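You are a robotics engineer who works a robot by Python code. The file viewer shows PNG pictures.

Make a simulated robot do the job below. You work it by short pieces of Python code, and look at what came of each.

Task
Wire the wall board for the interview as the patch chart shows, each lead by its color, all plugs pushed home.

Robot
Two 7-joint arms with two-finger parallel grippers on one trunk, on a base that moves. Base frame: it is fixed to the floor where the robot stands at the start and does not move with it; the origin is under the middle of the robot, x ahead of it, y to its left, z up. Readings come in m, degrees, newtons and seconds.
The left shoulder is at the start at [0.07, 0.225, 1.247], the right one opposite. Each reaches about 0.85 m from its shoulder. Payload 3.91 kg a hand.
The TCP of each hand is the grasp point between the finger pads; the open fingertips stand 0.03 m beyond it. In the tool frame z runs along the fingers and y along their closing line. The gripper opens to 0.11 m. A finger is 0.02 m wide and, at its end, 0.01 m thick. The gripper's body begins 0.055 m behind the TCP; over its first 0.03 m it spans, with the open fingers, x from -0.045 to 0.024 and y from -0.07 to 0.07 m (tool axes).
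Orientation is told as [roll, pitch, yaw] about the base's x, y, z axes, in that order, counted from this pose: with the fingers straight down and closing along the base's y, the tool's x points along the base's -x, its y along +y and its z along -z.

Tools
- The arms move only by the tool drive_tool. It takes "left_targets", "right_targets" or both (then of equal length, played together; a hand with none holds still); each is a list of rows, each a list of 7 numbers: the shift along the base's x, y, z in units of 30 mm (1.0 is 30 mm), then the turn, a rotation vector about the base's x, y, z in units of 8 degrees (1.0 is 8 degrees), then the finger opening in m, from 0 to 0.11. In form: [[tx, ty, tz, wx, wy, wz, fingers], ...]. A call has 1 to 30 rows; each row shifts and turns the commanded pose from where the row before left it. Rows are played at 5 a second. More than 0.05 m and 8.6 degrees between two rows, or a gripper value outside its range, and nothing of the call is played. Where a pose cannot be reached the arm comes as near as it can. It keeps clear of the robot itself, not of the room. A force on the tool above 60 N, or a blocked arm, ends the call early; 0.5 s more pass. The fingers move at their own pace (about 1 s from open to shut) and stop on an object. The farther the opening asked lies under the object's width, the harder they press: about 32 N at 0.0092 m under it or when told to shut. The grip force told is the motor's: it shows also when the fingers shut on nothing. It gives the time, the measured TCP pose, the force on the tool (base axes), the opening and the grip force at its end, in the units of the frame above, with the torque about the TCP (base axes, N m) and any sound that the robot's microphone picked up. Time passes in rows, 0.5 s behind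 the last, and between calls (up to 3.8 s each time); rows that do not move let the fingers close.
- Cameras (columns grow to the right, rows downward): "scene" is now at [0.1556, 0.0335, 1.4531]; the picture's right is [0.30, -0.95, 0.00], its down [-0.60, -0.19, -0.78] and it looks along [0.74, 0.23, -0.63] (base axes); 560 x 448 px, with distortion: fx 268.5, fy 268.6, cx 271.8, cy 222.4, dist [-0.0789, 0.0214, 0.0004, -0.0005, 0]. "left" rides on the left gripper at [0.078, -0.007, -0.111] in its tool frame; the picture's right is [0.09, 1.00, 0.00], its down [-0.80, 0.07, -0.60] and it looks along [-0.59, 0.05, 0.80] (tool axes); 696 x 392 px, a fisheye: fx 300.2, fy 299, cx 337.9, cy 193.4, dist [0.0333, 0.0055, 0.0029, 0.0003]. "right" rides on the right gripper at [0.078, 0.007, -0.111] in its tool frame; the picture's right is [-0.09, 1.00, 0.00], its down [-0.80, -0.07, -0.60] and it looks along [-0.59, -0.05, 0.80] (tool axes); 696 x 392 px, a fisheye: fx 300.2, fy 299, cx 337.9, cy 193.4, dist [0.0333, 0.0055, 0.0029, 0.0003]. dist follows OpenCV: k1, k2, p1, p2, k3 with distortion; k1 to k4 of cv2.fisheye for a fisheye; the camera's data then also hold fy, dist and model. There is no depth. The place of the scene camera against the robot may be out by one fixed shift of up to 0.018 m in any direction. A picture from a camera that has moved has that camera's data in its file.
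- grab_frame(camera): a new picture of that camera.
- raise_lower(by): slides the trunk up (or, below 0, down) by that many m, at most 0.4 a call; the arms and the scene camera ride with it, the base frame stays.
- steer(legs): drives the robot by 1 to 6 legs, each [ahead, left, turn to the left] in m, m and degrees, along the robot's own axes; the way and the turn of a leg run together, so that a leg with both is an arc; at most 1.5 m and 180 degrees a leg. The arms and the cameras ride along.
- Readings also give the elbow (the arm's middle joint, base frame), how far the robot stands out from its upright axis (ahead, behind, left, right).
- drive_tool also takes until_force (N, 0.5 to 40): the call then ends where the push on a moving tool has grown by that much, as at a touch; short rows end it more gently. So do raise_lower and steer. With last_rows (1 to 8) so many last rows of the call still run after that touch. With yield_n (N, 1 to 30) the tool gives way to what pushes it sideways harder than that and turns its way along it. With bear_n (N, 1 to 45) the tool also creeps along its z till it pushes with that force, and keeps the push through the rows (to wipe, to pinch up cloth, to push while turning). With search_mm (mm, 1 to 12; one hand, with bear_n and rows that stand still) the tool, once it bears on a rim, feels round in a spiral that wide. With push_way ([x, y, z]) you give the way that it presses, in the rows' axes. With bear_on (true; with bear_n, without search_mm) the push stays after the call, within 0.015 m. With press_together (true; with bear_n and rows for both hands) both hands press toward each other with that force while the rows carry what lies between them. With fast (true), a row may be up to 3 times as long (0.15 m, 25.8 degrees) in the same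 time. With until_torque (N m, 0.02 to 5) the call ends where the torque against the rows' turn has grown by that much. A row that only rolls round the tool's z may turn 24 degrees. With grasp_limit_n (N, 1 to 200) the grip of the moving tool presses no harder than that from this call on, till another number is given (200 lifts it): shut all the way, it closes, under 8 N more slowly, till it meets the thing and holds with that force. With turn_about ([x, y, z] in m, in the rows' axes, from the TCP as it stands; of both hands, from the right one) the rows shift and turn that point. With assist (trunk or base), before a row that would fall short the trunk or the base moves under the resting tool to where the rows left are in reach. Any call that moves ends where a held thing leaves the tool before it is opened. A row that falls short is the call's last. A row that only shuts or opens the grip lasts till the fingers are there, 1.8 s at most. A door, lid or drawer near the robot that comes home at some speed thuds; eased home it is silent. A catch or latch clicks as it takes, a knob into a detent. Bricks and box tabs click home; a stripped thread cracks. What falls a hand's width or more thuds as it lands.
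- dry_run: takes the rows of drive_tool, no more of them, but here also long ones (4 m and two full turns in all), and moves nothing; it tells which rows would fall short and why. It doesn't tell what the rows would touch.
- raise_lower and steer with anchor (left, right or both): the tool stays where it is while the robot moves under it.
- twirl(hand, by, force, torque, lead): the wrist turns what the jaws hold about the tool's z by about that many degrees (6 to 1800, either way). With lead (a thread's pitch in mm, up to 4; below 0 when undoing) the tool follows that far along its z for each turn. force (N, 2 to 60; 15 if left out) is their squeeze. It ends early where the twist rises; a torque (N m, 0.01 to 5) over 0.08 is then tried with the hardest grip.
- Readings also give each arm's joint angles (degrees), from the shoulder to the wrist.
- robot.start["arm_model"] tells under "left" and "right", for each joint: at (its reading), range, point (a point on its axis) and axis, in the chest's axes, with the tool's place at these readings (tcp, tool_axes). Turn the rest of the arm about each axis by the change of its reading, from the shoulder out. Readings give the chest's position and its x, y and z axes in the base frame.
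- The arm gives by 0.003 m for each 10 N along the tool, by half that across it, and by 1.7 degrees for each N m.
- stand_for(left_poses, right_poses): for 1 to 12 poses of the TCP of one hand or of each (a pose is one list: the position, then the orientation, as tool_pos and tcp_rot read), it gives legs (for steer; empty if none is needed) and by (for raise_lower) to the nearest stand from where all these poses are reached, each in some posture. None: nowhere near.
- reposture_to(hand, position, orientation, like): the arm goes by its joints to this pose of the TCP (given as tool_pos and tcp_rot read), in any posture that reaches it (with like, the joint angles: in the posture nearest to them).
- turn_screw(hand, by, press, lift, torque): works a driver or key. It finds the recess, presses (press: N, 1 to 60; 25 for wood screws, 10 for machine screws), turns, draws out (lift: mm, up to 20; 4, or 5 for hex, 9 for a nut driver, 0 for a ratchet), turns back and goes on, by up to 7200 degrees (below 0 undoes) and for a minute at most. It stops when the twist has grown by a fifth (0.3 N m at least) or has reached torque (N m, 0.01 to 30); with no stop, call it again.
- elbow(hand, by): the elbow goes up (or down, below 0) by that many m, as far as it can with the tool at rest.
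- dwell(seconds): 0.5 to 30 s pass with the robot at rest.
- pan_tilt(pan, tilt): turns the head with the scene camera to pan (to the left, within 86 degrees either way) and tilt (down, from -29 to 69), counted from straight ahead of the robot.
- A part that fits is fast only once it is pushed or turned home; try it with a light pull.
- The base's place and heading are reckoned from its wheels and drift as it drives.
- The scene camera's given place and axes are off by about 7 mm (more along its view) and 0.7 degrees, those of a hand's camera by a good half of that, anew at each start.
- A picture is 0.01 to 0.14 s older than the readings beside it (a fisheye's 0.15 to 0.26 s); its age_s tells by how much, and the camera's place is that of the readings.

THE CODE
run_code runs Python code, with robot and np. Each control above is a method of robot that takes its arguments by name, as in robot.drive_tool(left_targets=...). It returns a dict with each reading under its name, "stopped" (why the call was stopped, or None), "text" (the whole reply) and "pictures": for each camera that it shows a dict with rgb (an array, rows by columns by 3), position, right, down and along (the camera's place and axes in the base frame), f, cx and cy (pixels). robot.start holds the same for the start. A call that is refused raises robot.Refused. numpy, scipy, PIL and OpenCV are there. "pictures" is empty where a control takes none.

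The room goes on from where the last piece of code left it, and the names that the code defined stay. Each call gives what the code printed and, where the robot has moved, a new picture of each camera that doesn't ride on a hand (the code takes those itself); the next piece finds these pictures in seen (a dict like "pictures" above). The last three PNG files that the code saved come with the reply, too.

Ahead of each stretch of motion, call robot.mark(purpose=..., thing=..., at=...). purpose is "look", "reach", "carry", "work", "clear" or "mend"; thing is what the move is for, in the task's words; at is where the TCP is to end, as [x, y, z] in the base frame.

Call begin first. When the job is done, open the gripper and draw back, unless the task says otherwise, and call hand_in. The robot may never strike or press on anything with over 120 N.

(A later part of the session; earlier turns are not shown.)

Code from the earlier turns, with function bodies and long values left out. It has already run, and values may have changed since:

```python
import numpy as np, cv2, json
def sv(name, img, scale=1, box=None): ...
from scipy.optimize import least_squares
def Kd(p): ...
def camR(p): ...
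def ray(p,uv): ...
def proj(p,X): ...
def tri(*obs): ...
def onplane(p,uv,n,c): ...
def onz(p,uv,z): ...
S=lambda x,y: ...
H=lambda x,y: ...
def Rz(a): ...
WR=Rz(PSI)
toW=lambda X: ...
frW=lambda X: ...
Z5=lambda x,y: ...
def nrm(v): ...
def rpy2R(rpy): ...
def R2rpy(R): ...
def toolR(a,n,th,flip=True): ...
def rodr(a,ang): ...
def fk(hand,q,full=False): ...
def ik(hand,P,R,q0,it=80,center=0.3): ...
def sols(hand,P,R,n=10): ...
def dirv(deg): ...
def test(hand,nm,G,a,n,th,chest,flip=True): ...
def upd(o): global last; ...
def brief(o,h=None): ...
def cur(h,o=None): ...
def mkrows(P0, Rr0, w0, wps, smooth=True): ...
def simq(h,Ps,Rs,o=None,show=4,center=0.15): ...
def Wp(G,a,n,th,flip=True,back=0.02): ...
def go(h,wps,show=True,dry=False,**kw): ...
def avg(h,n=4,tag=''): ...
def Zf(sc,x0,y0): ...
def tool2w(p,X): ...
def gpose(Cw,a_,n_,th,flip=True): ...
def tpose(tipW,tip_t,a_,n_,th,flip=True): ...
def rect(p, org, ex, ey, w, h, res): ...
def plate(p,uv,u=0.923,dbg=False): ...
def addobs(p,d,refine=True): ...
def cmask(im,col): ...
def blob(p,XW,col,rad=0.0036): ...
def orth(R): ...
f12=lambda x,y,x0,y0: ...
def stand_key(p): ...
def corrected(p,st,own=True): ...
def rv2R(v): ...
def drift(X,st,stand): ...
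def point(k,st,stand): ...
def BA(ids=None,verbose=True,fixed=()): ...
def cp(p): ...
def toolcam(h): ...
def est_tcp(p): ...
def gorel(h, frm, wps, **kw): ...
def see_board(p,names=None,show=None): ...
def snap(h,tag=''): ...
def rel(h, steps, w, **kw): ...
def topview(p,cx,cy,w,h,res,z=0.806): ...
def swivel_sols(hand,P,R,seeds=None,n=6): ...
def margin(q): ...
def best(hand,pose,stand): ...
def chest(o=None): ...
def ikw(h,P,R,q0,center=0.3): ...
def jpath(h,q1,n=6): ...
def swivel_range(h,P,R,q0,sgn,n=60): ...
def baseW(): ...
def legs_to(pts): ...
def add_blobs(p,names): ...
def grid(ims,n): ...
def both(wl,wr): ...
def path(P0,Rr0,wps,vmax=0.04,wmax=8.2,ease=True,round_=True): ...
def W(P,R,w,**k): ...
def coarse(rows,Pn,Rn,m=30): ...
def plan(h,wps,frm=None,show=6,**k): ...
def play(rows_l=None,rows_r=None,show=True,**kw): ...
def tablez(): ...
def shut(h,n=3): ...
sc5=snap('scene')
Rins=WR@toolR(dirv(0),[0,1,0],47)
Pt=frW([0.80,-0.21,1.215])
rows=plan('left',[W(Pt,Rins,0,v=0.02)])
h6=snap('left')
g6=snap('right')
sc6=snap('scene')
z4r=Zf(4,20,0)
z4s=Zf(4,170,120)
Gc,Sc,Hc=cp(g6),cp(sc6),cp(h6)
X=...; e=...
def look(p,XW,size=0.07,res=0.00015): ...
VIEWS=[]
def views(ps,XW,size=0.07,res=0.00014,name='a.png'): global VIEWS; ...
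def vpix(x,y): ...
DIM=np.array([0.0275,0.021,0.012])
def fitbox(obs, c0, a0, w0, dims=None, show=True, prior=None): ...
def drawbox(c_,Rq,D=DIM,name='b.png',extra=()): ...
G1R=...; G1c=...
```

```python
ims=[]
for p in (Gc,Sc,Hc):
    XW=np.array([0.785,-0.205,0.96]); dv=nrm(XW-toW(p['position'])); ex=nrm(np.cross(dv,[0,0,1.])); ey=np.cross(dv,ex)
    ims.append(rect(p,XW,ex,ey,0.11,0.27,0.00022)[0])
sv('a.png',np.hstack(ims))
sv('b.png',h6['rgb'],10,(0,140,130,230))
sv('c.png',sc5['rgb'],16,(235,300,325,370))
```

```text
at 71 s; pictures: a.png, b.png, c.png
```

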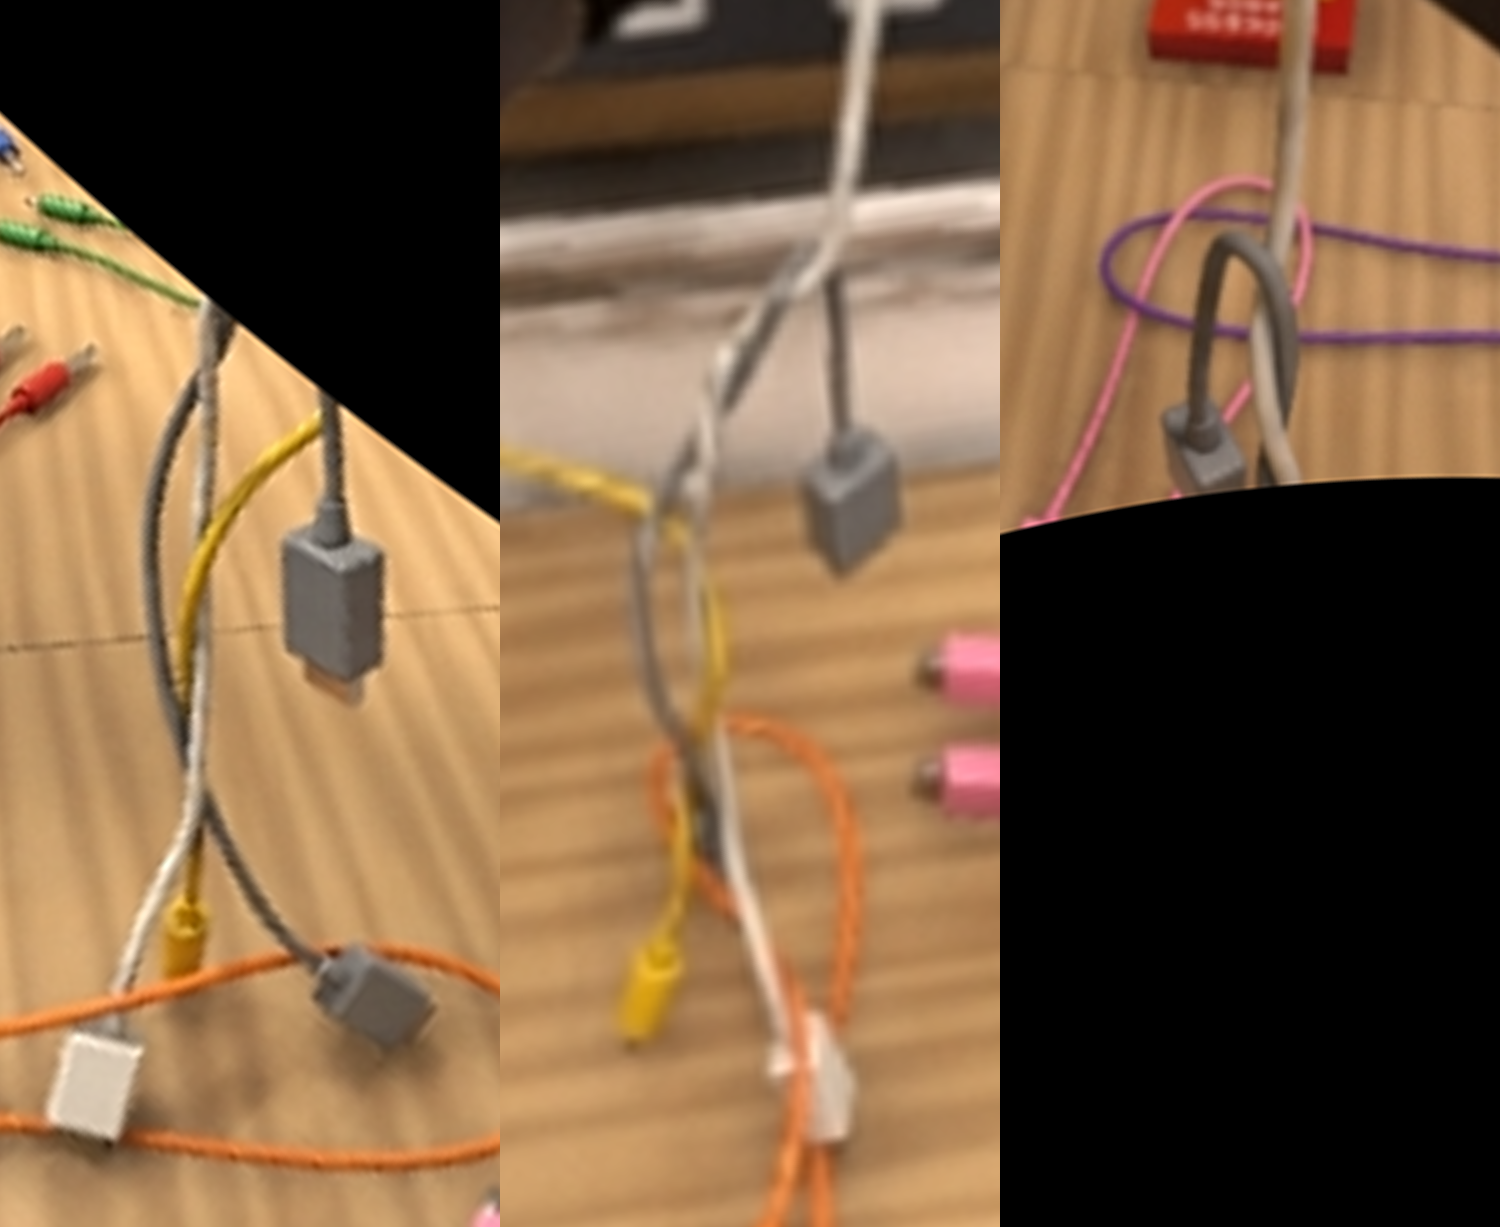

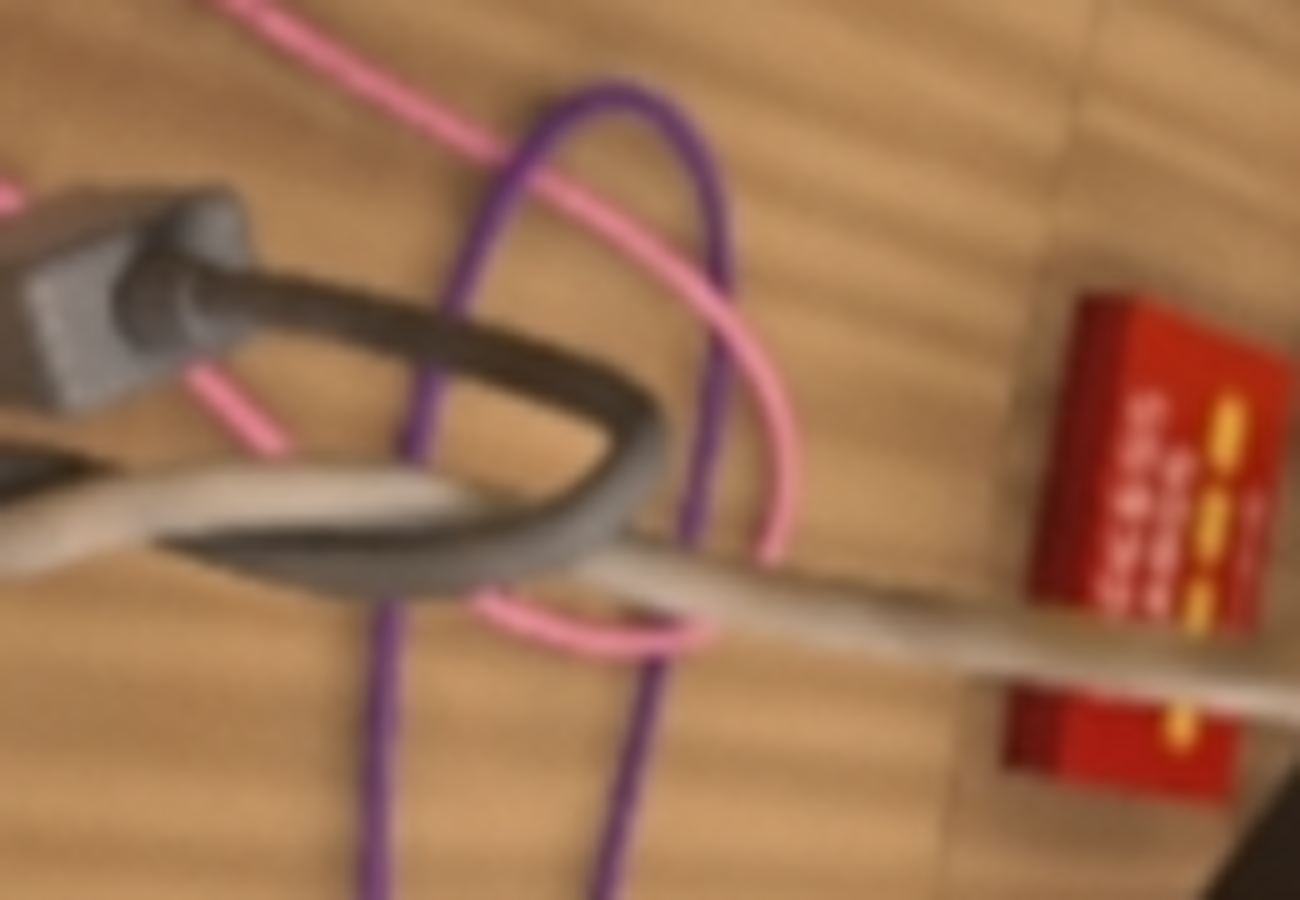

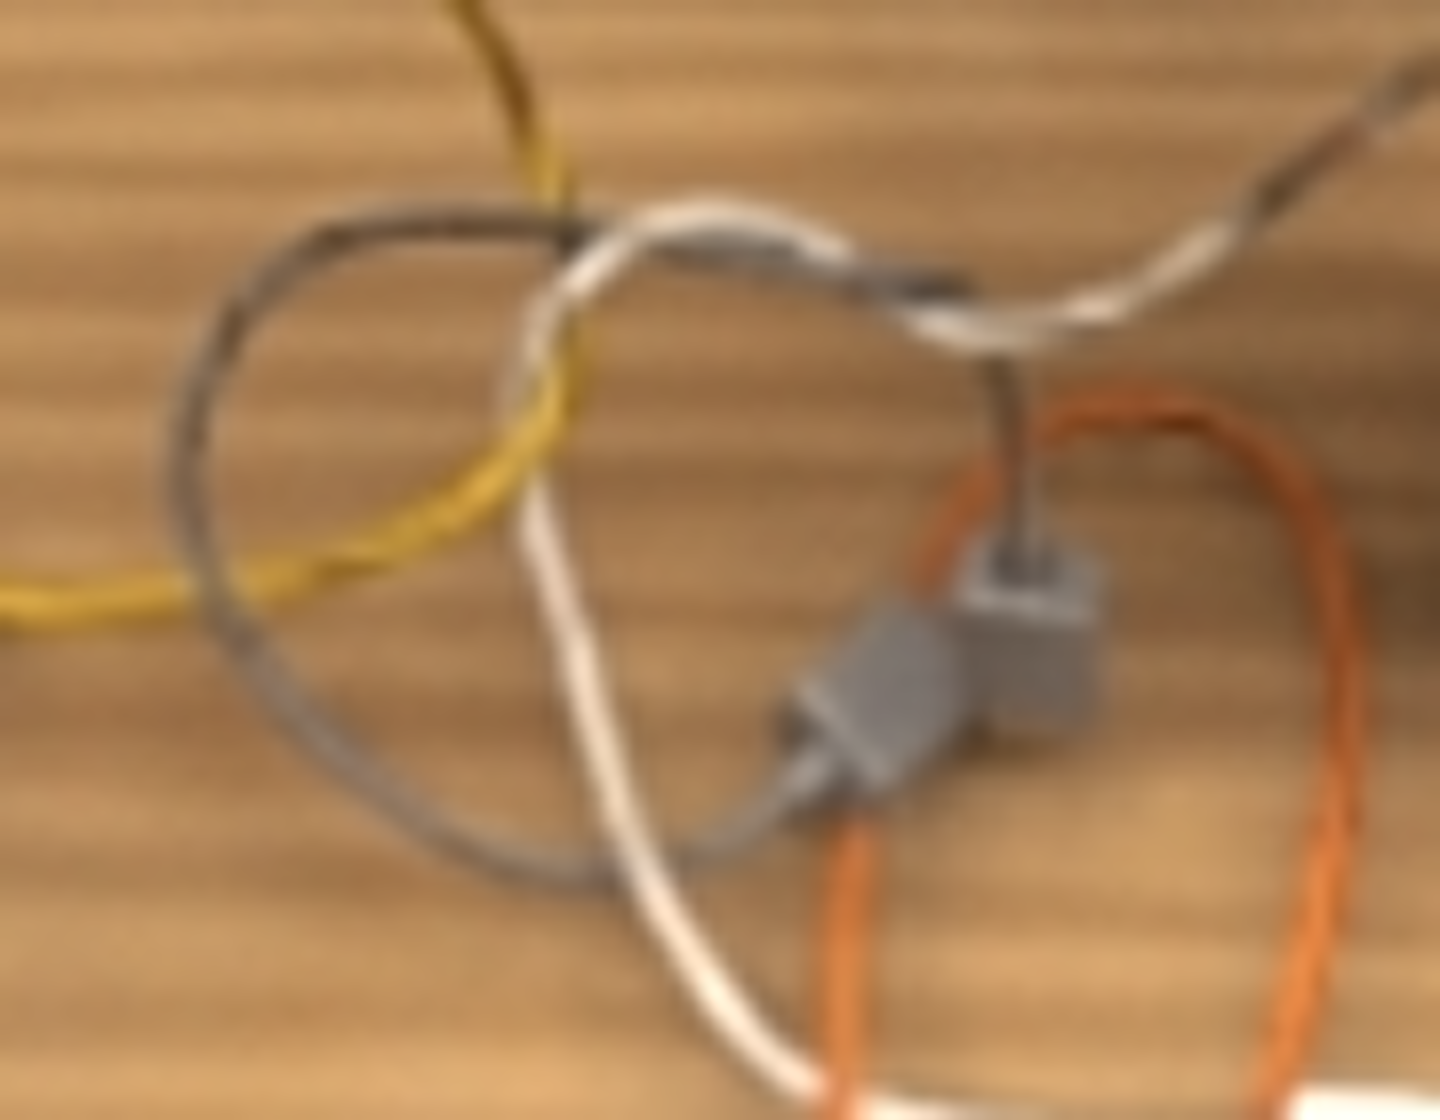

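```python
def grasp_from(c_,a_,n_,th,behind,beyond,L=0.0275,flip=True):
    a_=nrm(a_); n_=nrm(np.array(n_)-a_*(a_@n_))
    return gpose(np.array(c_)+a_*(L/2-behind)-n_*beyond,a_,n_,th,flip)
Pg,Rg=grasp_from(G1c,G1R[:,0],G1R[:,2],50,0.016,0.008)
Pp=Pg-0.055*Rg[:,2]
print(toW(Pg),toW(Pp))
for tw in (-180,180):
    rows=plan('right',[W(Pp,Rg,0.036,tw=tw)])
print([np.round(q) for q in sols('right',chest()[1].T@(Pp-chest()[0]),chest()[1].T@Rg,12)])
```

```text
[ 0.7822 -0.2379  0.9983] [ 0.7516 -0.2532  1.0413]
22 rows; right hand would fall short: row 16, 17, 18, 19, 20, 21, 22 (row 16: joint 2, 7 at its end (1 is at the shoulder); short by 0.005 m and 5.0 degrees; another posture of the arm reaches the last pose; with assist the robot looks for a place from which the rows are in reach)
0 [ 71  96 -62 120 -47  20 -99] 0.0 elb [ 0.35 -0.7   1.18]
6 [  63   88  -50  127  -54    7 -137] 0.0 elb [ 0.38 -0.7   1.17]
12 [  77   75  -59  131  -65   -6 -172] 0.0061 elb [ 0.45 -0.68  1.16]
13 [  85   73  -67  132  -65   -7 -172] 0.0331 elb [ 0.46 -0.68  1.17]
14 [  95   72  -79  132  -63   -7 -172] 0.058 elb [ 0.47 -0.67  1.18]
15 [ 109   69  -93  132  -61   -7 -172] 0.0804 elb [ 0.47 -0.67  1.21]
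16 [ 122   65 -108  133  -56   -7 -172] 0.1 elb [ 0.48 -0.66  1.24]
17 [ 138   59 -126  133  -48   -5 -172] 0.1137 elb [ 0.48 -0.64  1.29]
18 [ 157   42 -147  134  -30   -2 -172] 0.1127 elb [ 0.46 -0.59  1.37]
19 [ 164   30 -147  134  -18    1 -172] 0.1574 elb [ 0.45 -0.54  1.42]
20 [ 166   21 -147  135  -12    2 -172] 0.1806 elb [ 0.44 -0.49  1.44]
21 [ 170   11 -147  135   -5    3 -172] 0.2013 elb [ 0.42 -0.45  1.46]
22 [ 170    2 -147  134    2    4 -172] 0.2265 elb [ 0.42 -0.4   1.46]
23 rows; every row is in reach
0 [ 71  96 -62 120 -47  20 -99] 0.0 elb [ 0.35 -0.7   1.18]
6 [ 65  89 -51 127 -54   7 -42] 0.0 elb [ 0.38 -0.7   1.17]
12 [ 71  75 -53 131 -66  -5  17] 0.0 elb [ 0.45 -0.68  1.15]
18 [ 88  62 -69 131 -73 -13  80] 0.0 elb [ 0.51 -0.65  1.17]
23 [101  49 -82 129 -75 -15 133] 0.0 elb [ 0.56 -0.61  1.21]
[array([105.,  49., -87., 129., -73., -14., 134.]), array([  22.,    6.,  -28.,  132.,   34., -114.,  -34.])]
at 71 s; pictures: scene
```

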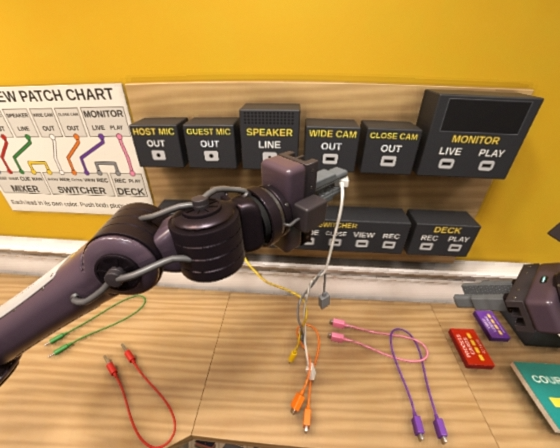

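```python
robot.mark(purpose='mend',thing='gray lead, twisted round the white one',at=list(Pg))
Pq=Pg-0.07*Rg[:,2]+frW([0,-0.06,0])
rows=plan('right',[W(Pq,Rg@Rz(np.radians(-25)),0.036,tw=155),W(Pp,Rg,0.036,v=0.025)],show=0)
o=play(None,rows)
g7=snap('right'); sc7=snap('scene'); h7=snap('left')
print(see_board(g7),see_board(sc7),see_board(h7)); st=BA(verbose=False)
sv('r.png',g7['rgb'],2)
views([cp(g7),cp(sc7),cp(h7)],G1c); drawbox(G1c,G1R,np.array([.0258,.0183,.0097]))
```

```text
23 rows; every row is in reach
t=76.9 stopped=None
 right W=[ 0.7528 -0.2516  1.0421] rpy=[-7.8, -37.8, 52.4] F=[-0.3  0.7 -0.3] M=[ 0.01 -0.02  0.  ] w=0.0357 g=0.0 q=[104, 49, -86, 130, -74, -15, 135]
 right joints allow a turn about the tool's z of: [40.0, -310.0]
['view', 'srec', 'drec'] ['view', 'srec', 'hostmic', 'guestmic', 'widecam', 'closecam', 'live', 'mplay'] ['close', 'view', 'srec', 'widecam', 'closecam']
at 77 s; pictures: scene, r.png, a.png, b.png
```

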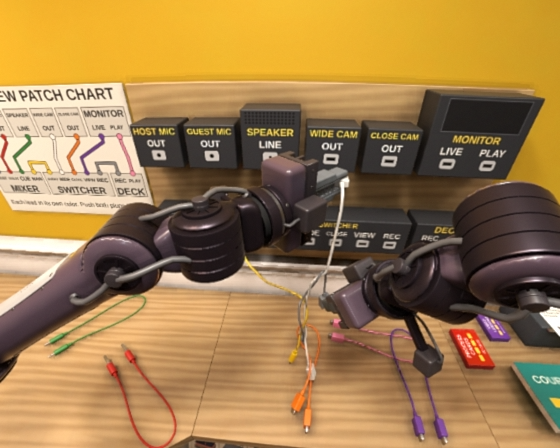

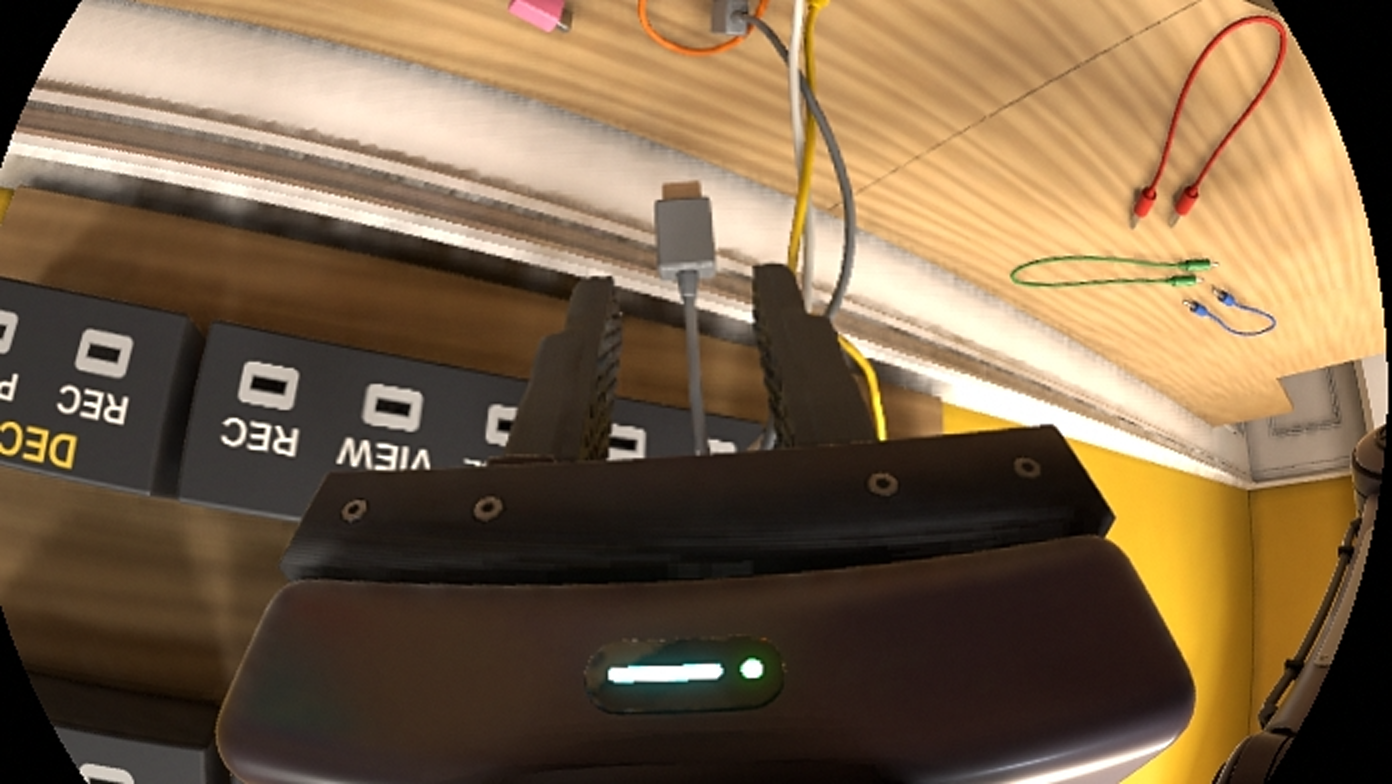

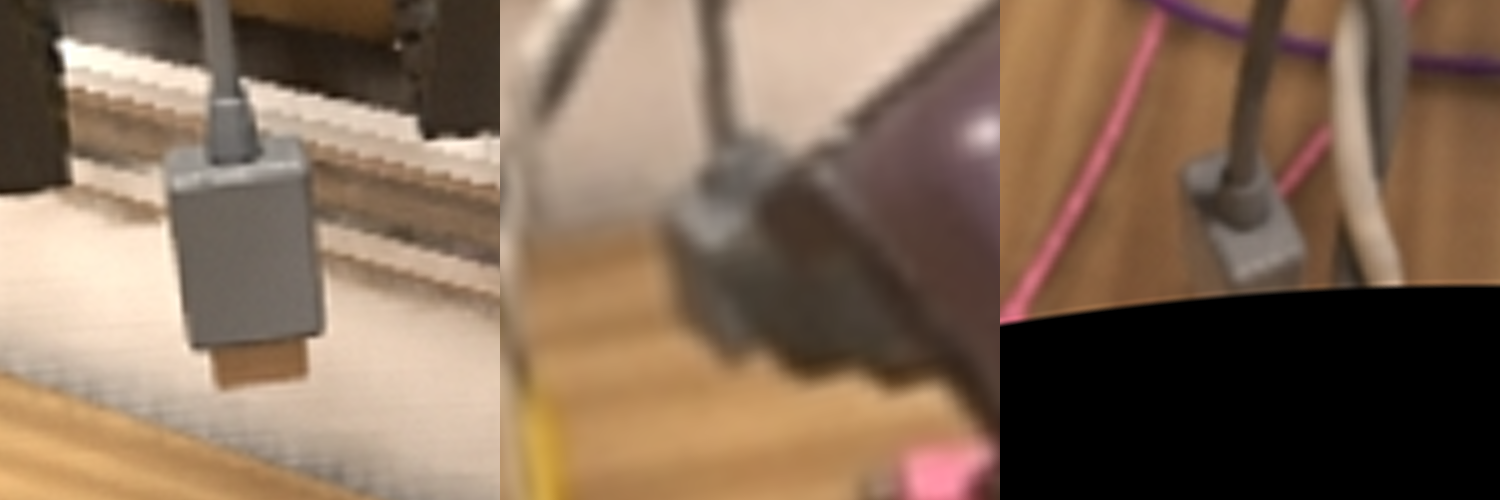

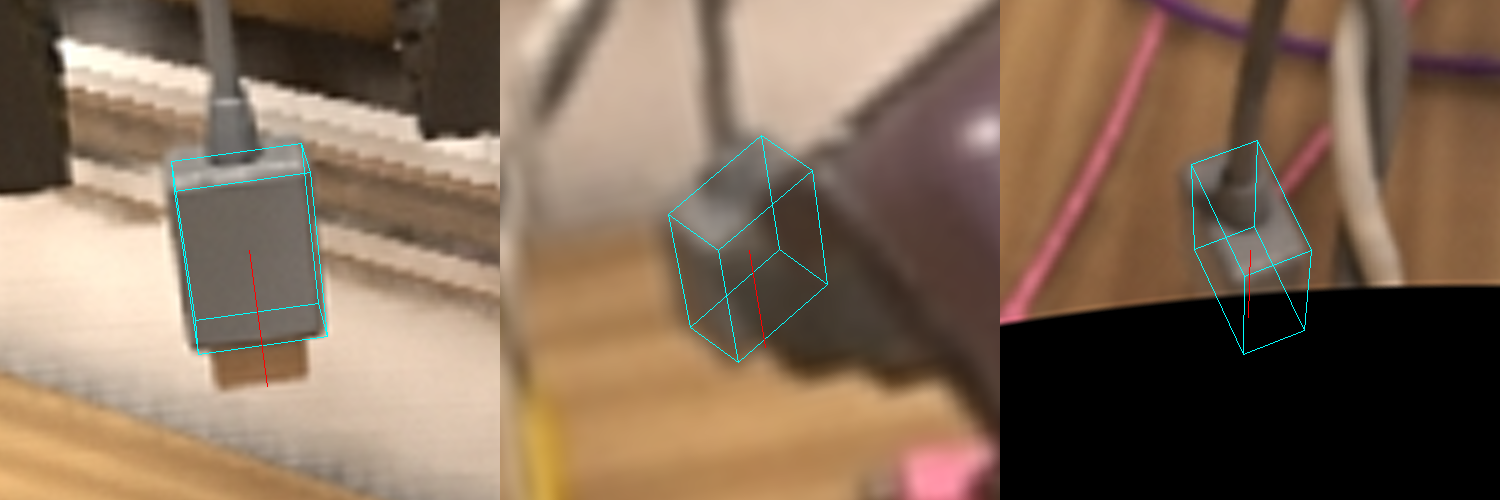

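```python
DIM=np.array([0.027,0.0198,0.0108])
G1c,G1R=fitbox([((-1,-1,1),(167,190)),((-1,1,1),(310,176)),((-1,1,-1),(301,140)),((-1,-1,-1),(168,151)),((1,-1,1),(191,351)),((1,1,1),(325,335)),
 ((-1,1,-1),(1182,170)),((-1,-1,-1),(1236,282)),((-1,-1,1),(1306,250)),((-1,-1,-1),(668,215))],G1c,G1R[:,0],G1R[:,1],dims=0.0005)
Pg,Rg=grasp_from(G1c,G1R[:,0],G1R[:,2],50,0.016,0.008)
rows=path(*est_tcp(g7),[W(Pg-0.035*Rg[:,2],Rg,0.034,v=0.015),W(Pg,Rg,0.034,v=0.01)])[0]
o=play(None,rows)
g8=snap('right'); h8=snap('left'); sc8=snap('scene'); print(see_board(g8),see_board(h8)); st=BA(verbose=False)
views([cp(g8),cp(sc8),cp(h8)],G1c); drawbox(G1c,G1R)
```

```text
c [ 0.7999 -0.2279  0.9784] a [ 0.0752 -0.0505 -0.9959] w [ 0.5634 -0.8219  0.0842] dims [0.0267 0.019  0.0105] rms 0.466102037436392
t=78.5 stopped=None
 right W=[ 0.7832 -0.2377  0.9967] rpy=[-6.4, -41.8, 52.4] F=[ 0.4 -0.2 -0.5] M=[-0.   -0.01  0.01] w=0.0336 g=0.0 q=[98, 49, -91, 125, -61, -24, 125]
 right joints allow a turn about the tool's z of: [50.0, -310.0]
['srec'] ['close', 'view', 'srec', 'widecam', 'closecam']
at 79 s; pictures: scene, a.png, b.png
```

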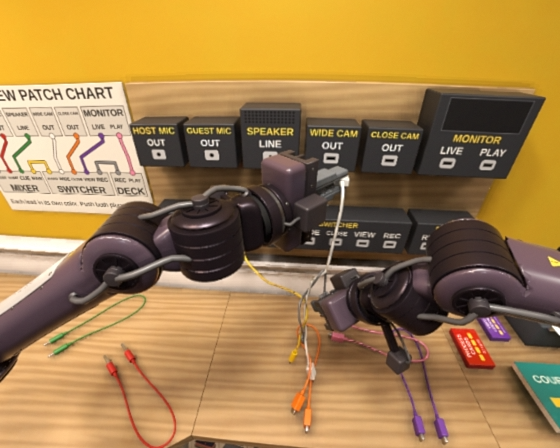

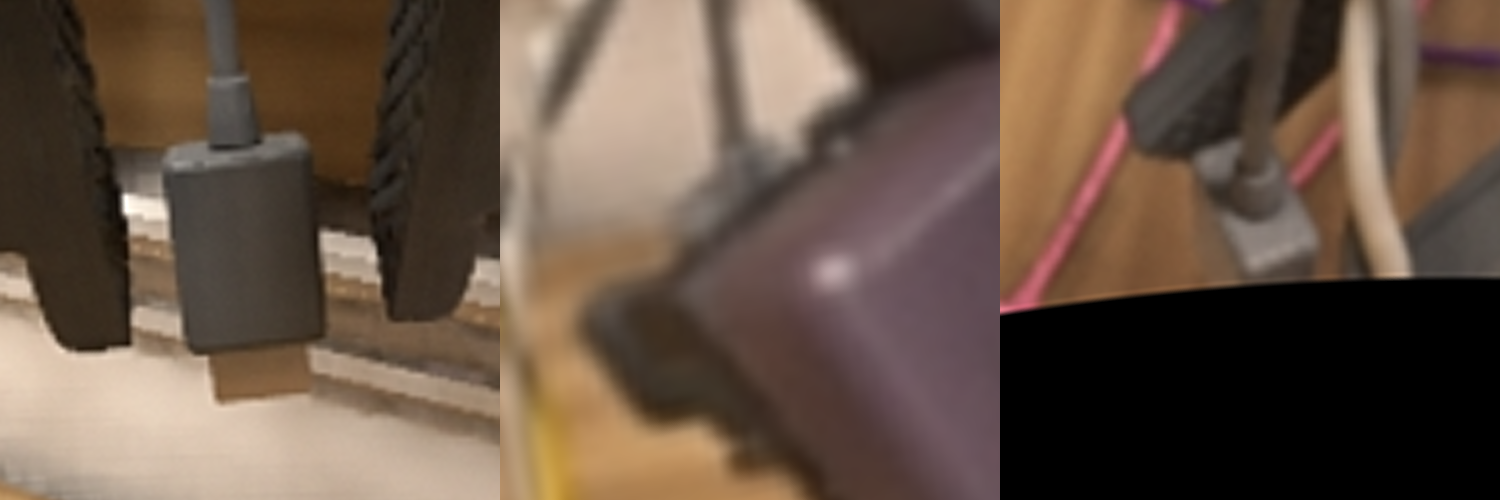

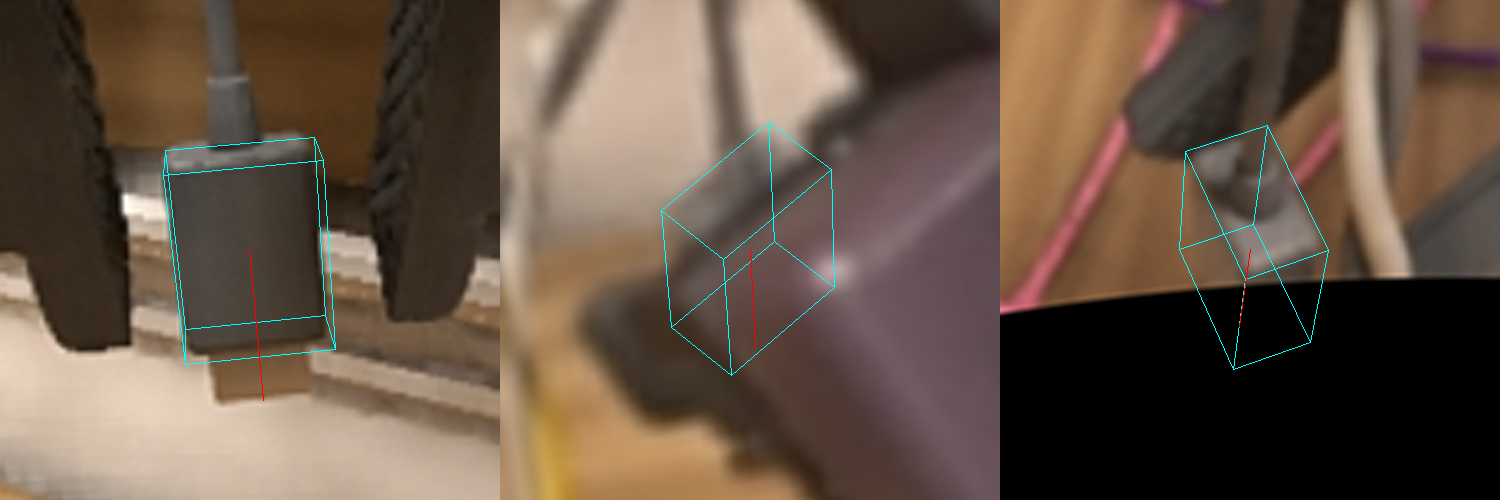

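```python
o=shut('right')
g9=snap('right','G1 grip')
Pl,Rl=cur('left'); Pr,Rr=cur('right')
PrT=frW([0.77,-0.44,1.22]); RrT=Rr@Rz(np.radians(-80))
rl=path(Pl,Rl,[W(frW([0.79,-0.21,1.33]),Rl,0,n=14)])[0]
rr=path(Pr,Rr,[W(PrT,RrT,0,n=14)])[0]
print(robot.dry_run(left_targets=rl,right_targets=rr)['text'])
robot.mark(purpose='mend',thing='gray lead, twisted round the white one',at=list(PrT))
o=play(rl,rr)
sc9=snap('scene'); sv('s.png',sc9['rgb'],3.5,(200,60,560,440))
g10=snap('right'); sv('r.png',g10['rgb'],2)
h9=snap('left'); sv('l.png',h9['rgb'],2)
```

```text
t=79.7 stopped=None
 right W=[ 0.7838 -0.2375  0.997 ] rpy=[-6.4, -41.8, 52.3] F=[-0.   0.4 -0.4] M=[-0.02 -0.01  0.01] w=0.0190 g=31.8 q=[98, 49, -91, 125, -61, -24, 125]
 right joints allow a turn about the tool's z of: [50.0, -310.0]
every row is in reach
t=83.7 stopped=None
 left W=[ 0.7873 -0.2114  1.3303] rpy=[90.0, 0.0, -119.6] F=[-0.8 -0.7 -1.4] M=[-0.03 -0.   -0.03] w=0.0110 g=31.9 q=[82, 31, -40, 119, -54, -35, 16]
 right W=[ 0.7683 -0.4409  1.2194] rpy=[-42.2, -1.8, 130.7] F=[-0.5  2.1  0.5] M=[0.01 0.01 0.01] w=0.0190 g=32.3 q=[131, 73, -86, 112, -84, 18, 22]
 left joints allow a turn about the tool's z of: [210.0, -180.0] | right joints allow a turn about the tool's z of: [150.0, -190.0]
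at 84 s; pictures: scene, s.png, r.png, l.png
```

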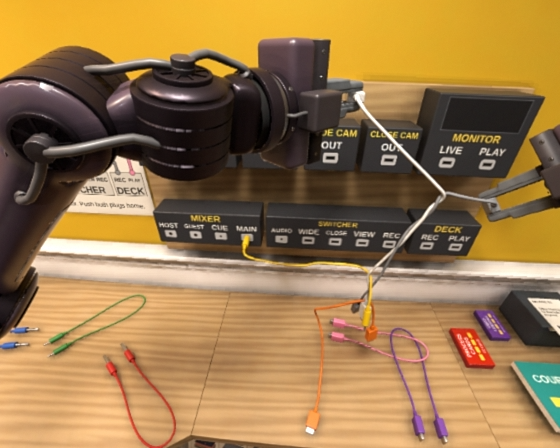

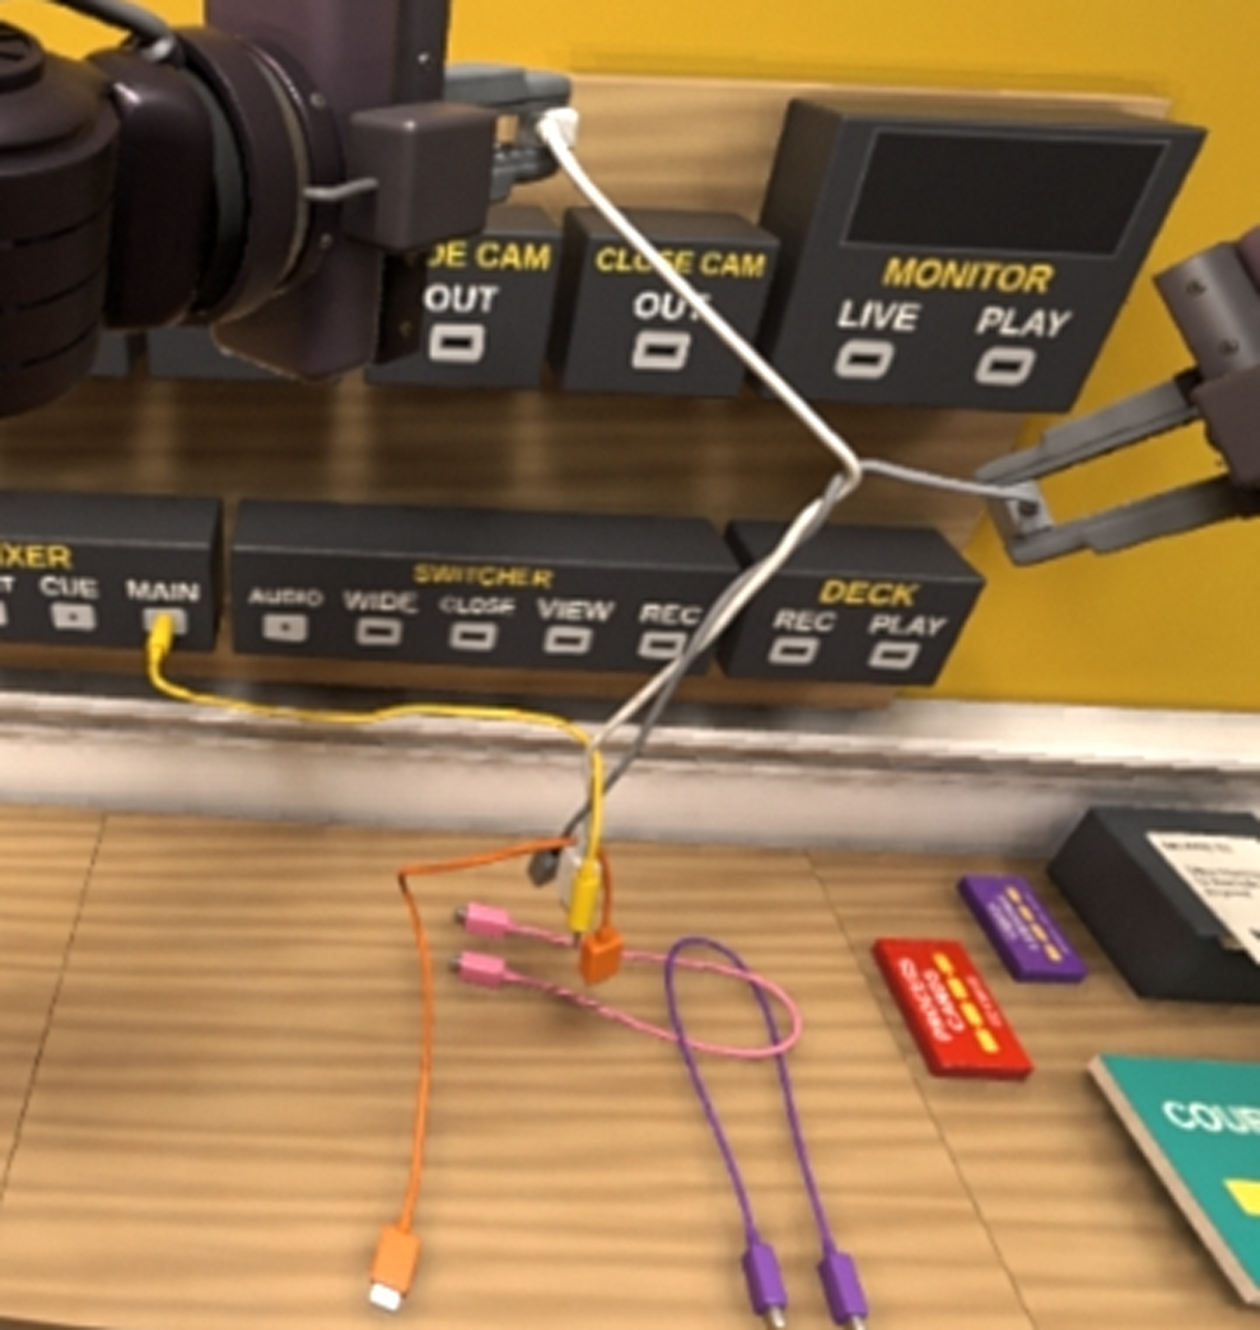

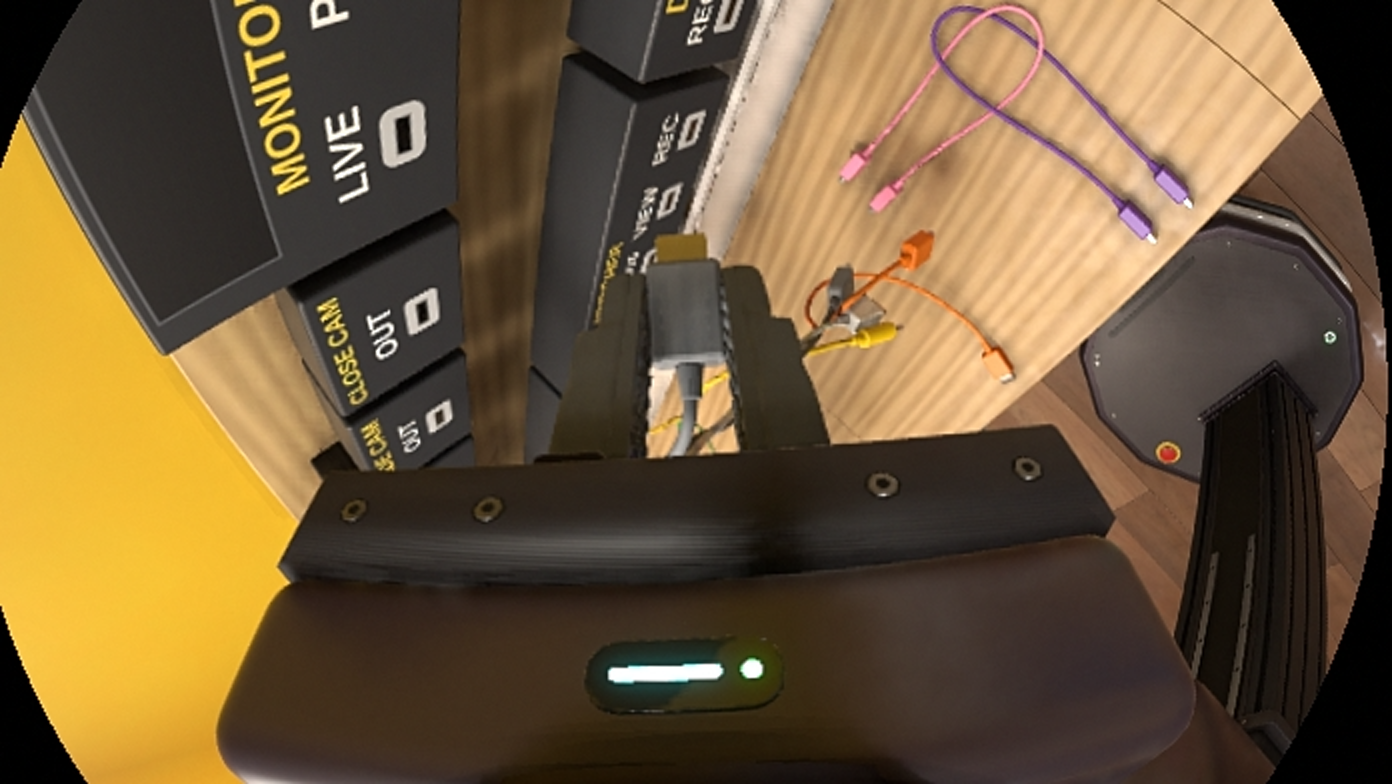

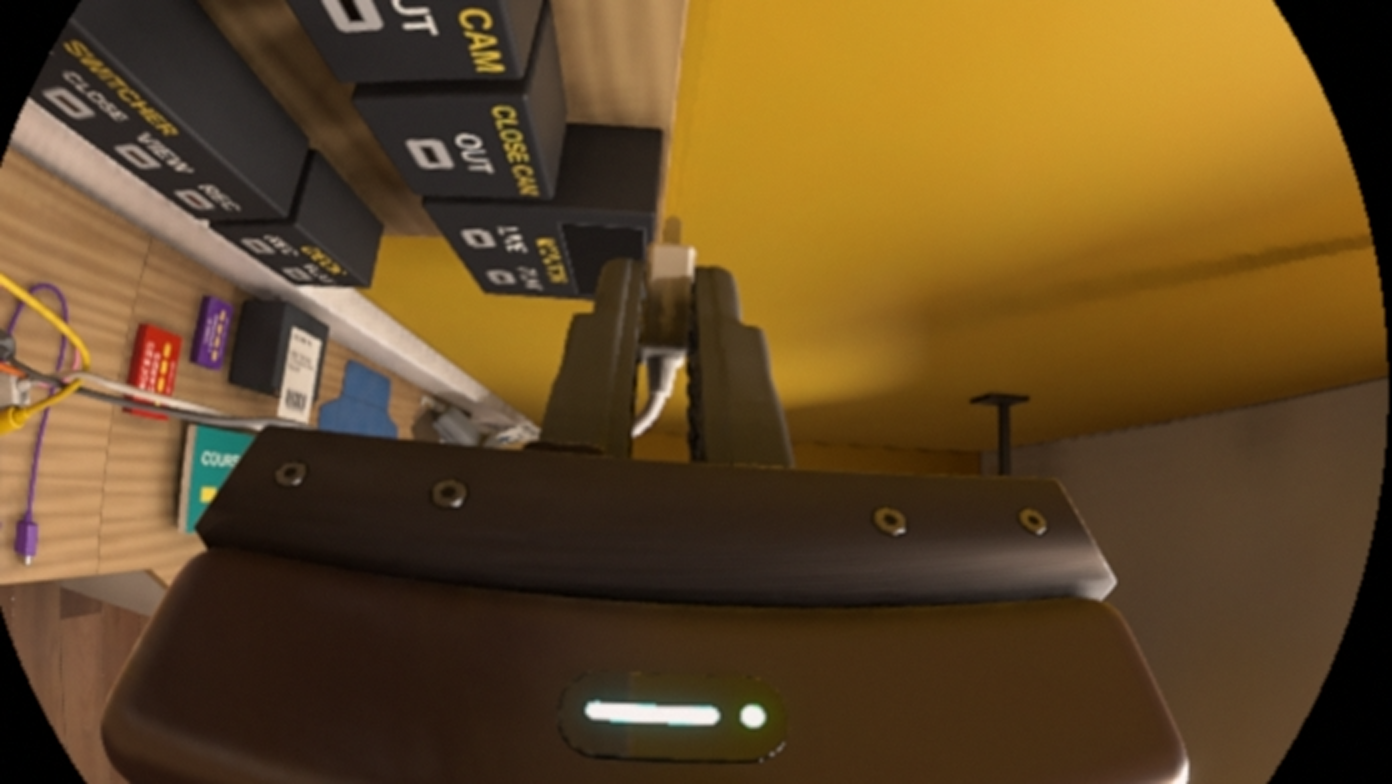

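```python
print(see_board(sc9),see_board(g10),see_board(h9)); st=BA(verbose=False)
Pr,Rr=cur('right')
PrT=frW([0.77,-0.58,1.20])
rr=plan('right',[W(PrT,Rr,0,v=0.01)],show=0)
o=play(None,rr,until_force=7); brief(o,'left')
sc9=snap('scene'); sv('s.png',sc9['rgb'],3.5,(200,60,560,440))
g10=snap('right'); sv('r.png',g10['rgb'],2)
```

```text
['host', 'guest', 'cue', 'audio', 'wide', 'close', 'view', 'drec', 'dplay', 'widecam', 'closecam', 'live', 'mplay'] ['srec', 'widecam', 'closecam', 'live'] ['close', 'view', 'srec', 'closecam']
15 rows; every row is in reach
t=90.2 stopped=None
 right W=[ 0.7726 -0.5791  1.1989] rpy=[-42.2, -1.8, 130.7] F=[1.3 4.6 0.7] M=[ 0.04 -0.02 -0.05] w=0.0190 g=31.8 q=[159, 82, -120, 98, -85, 23, -4]
 right joints allow a turn about the tool's z of: [170.0, -160.0]
t=90.2 stopped=None
 left W=[ 0.7878 -0.2108  1.3277] rpy=[90.0, 0.0, -119.6] F=[-0.4 -3.8 -1.8] M=[ 0.02 -0.05  0.05] w=0.0110 g=31.9 q=[82, 31, -40, 119, -54, -35, 16]
 right joints allow a turn about the tool's z of: [170.0, -160.0]
at 91 s; pictures: scene, s.png, r.png
```

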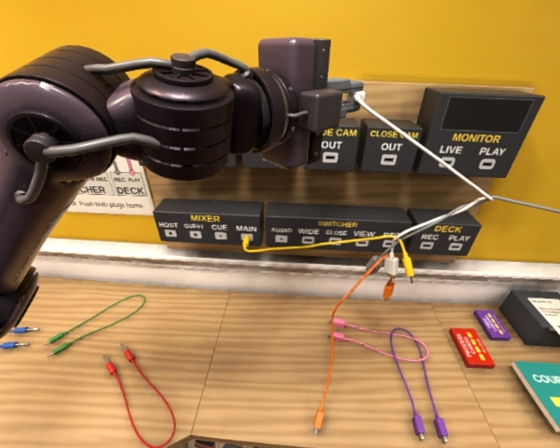

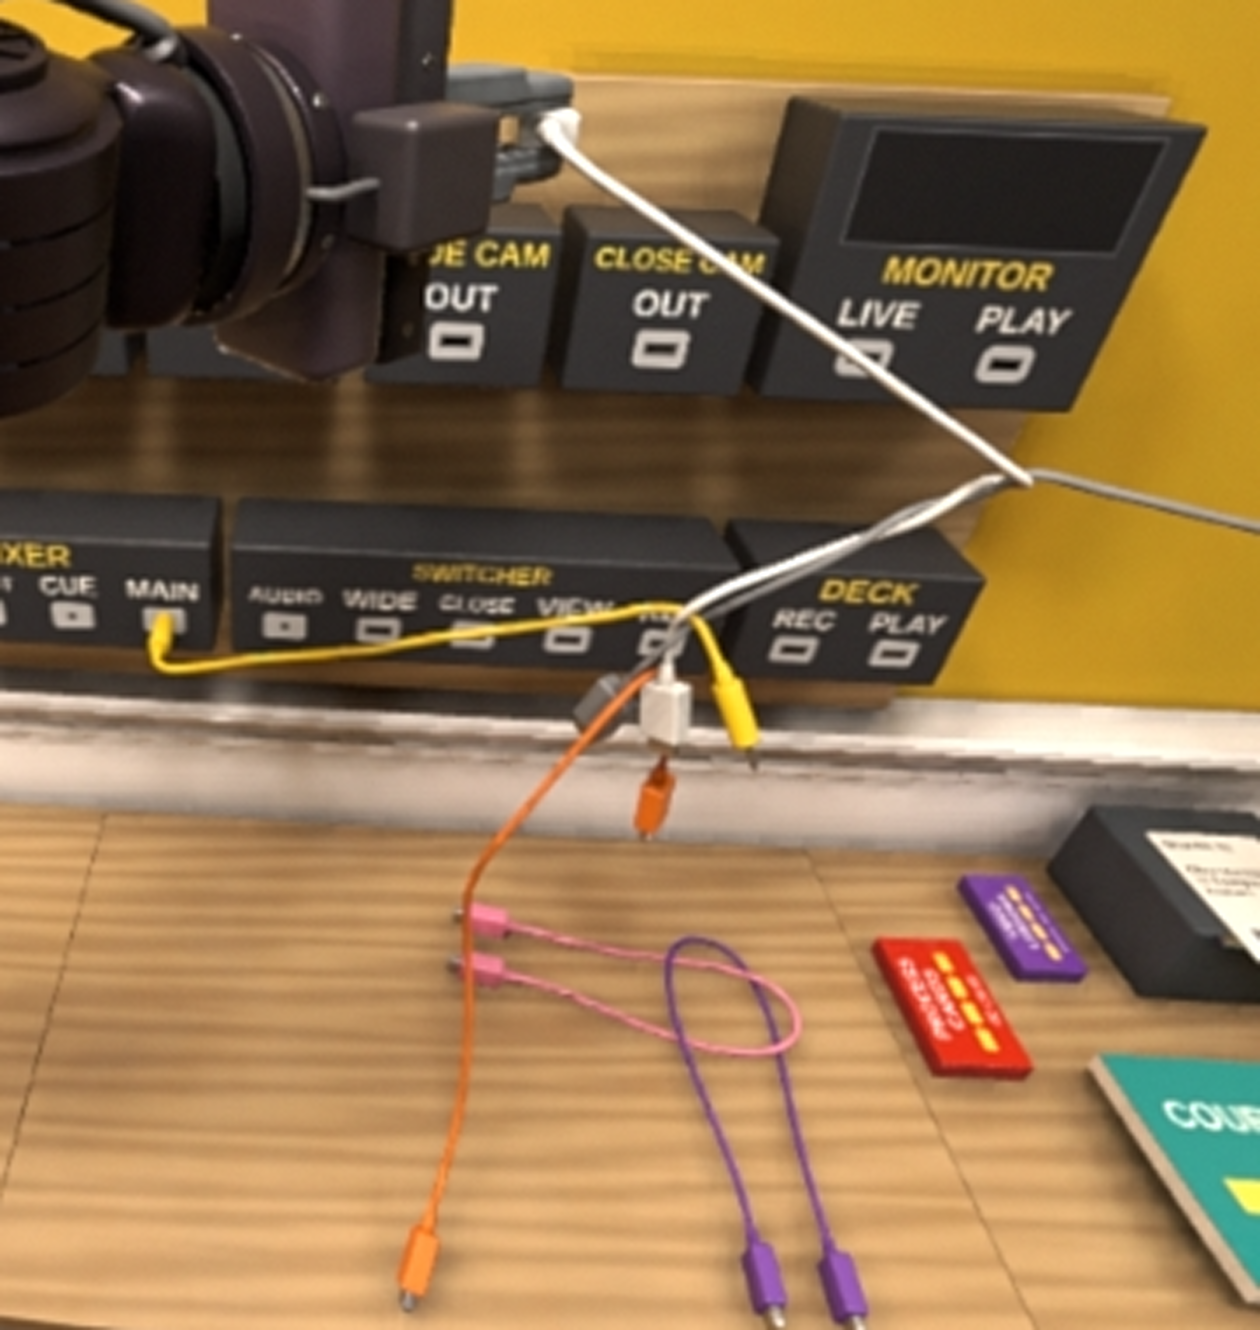

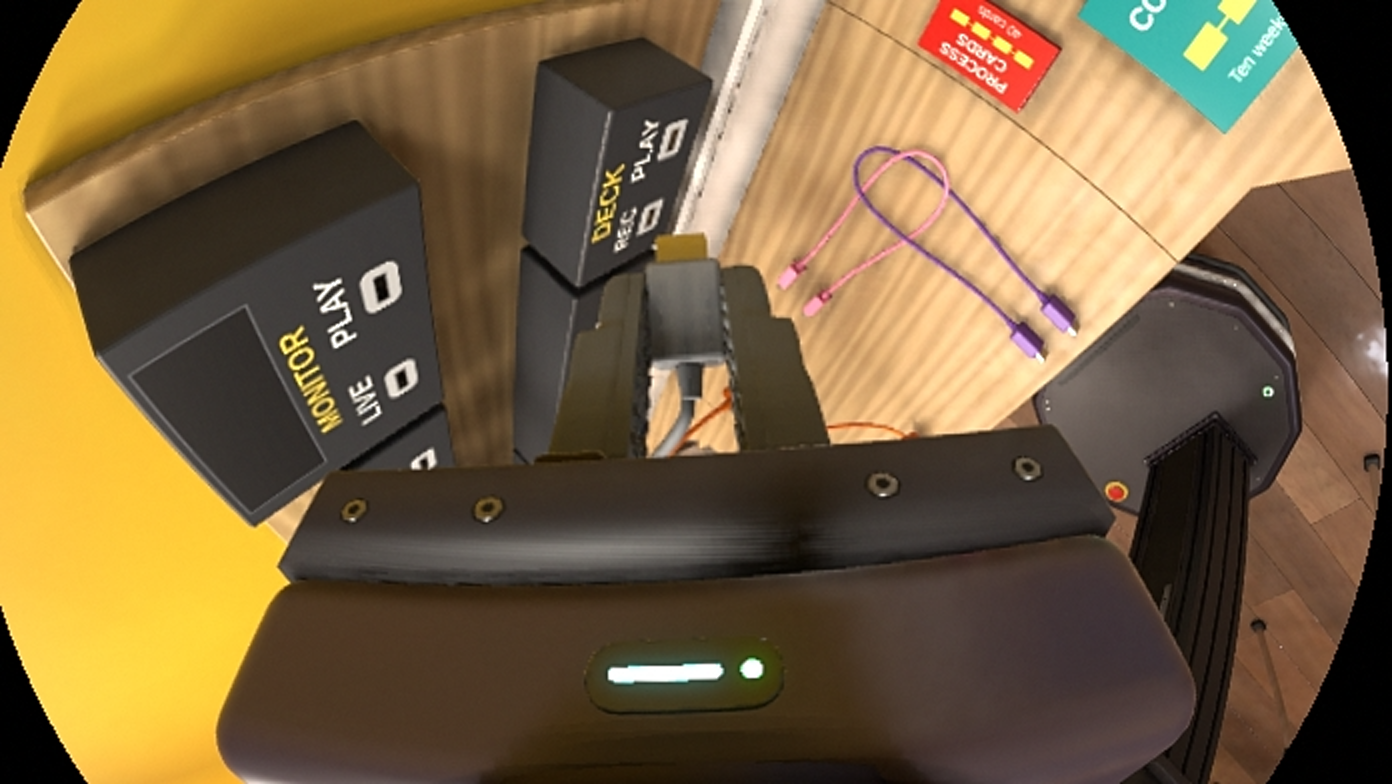

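```python
h10=snap('left')
sv('a.png',sc9['rgb'],14,(345,205,440,305))
sv('l.png',h10['rgb'],7,(0,130,190,260))
```

```text
at 91 s; pictures: a.png, l.png
```

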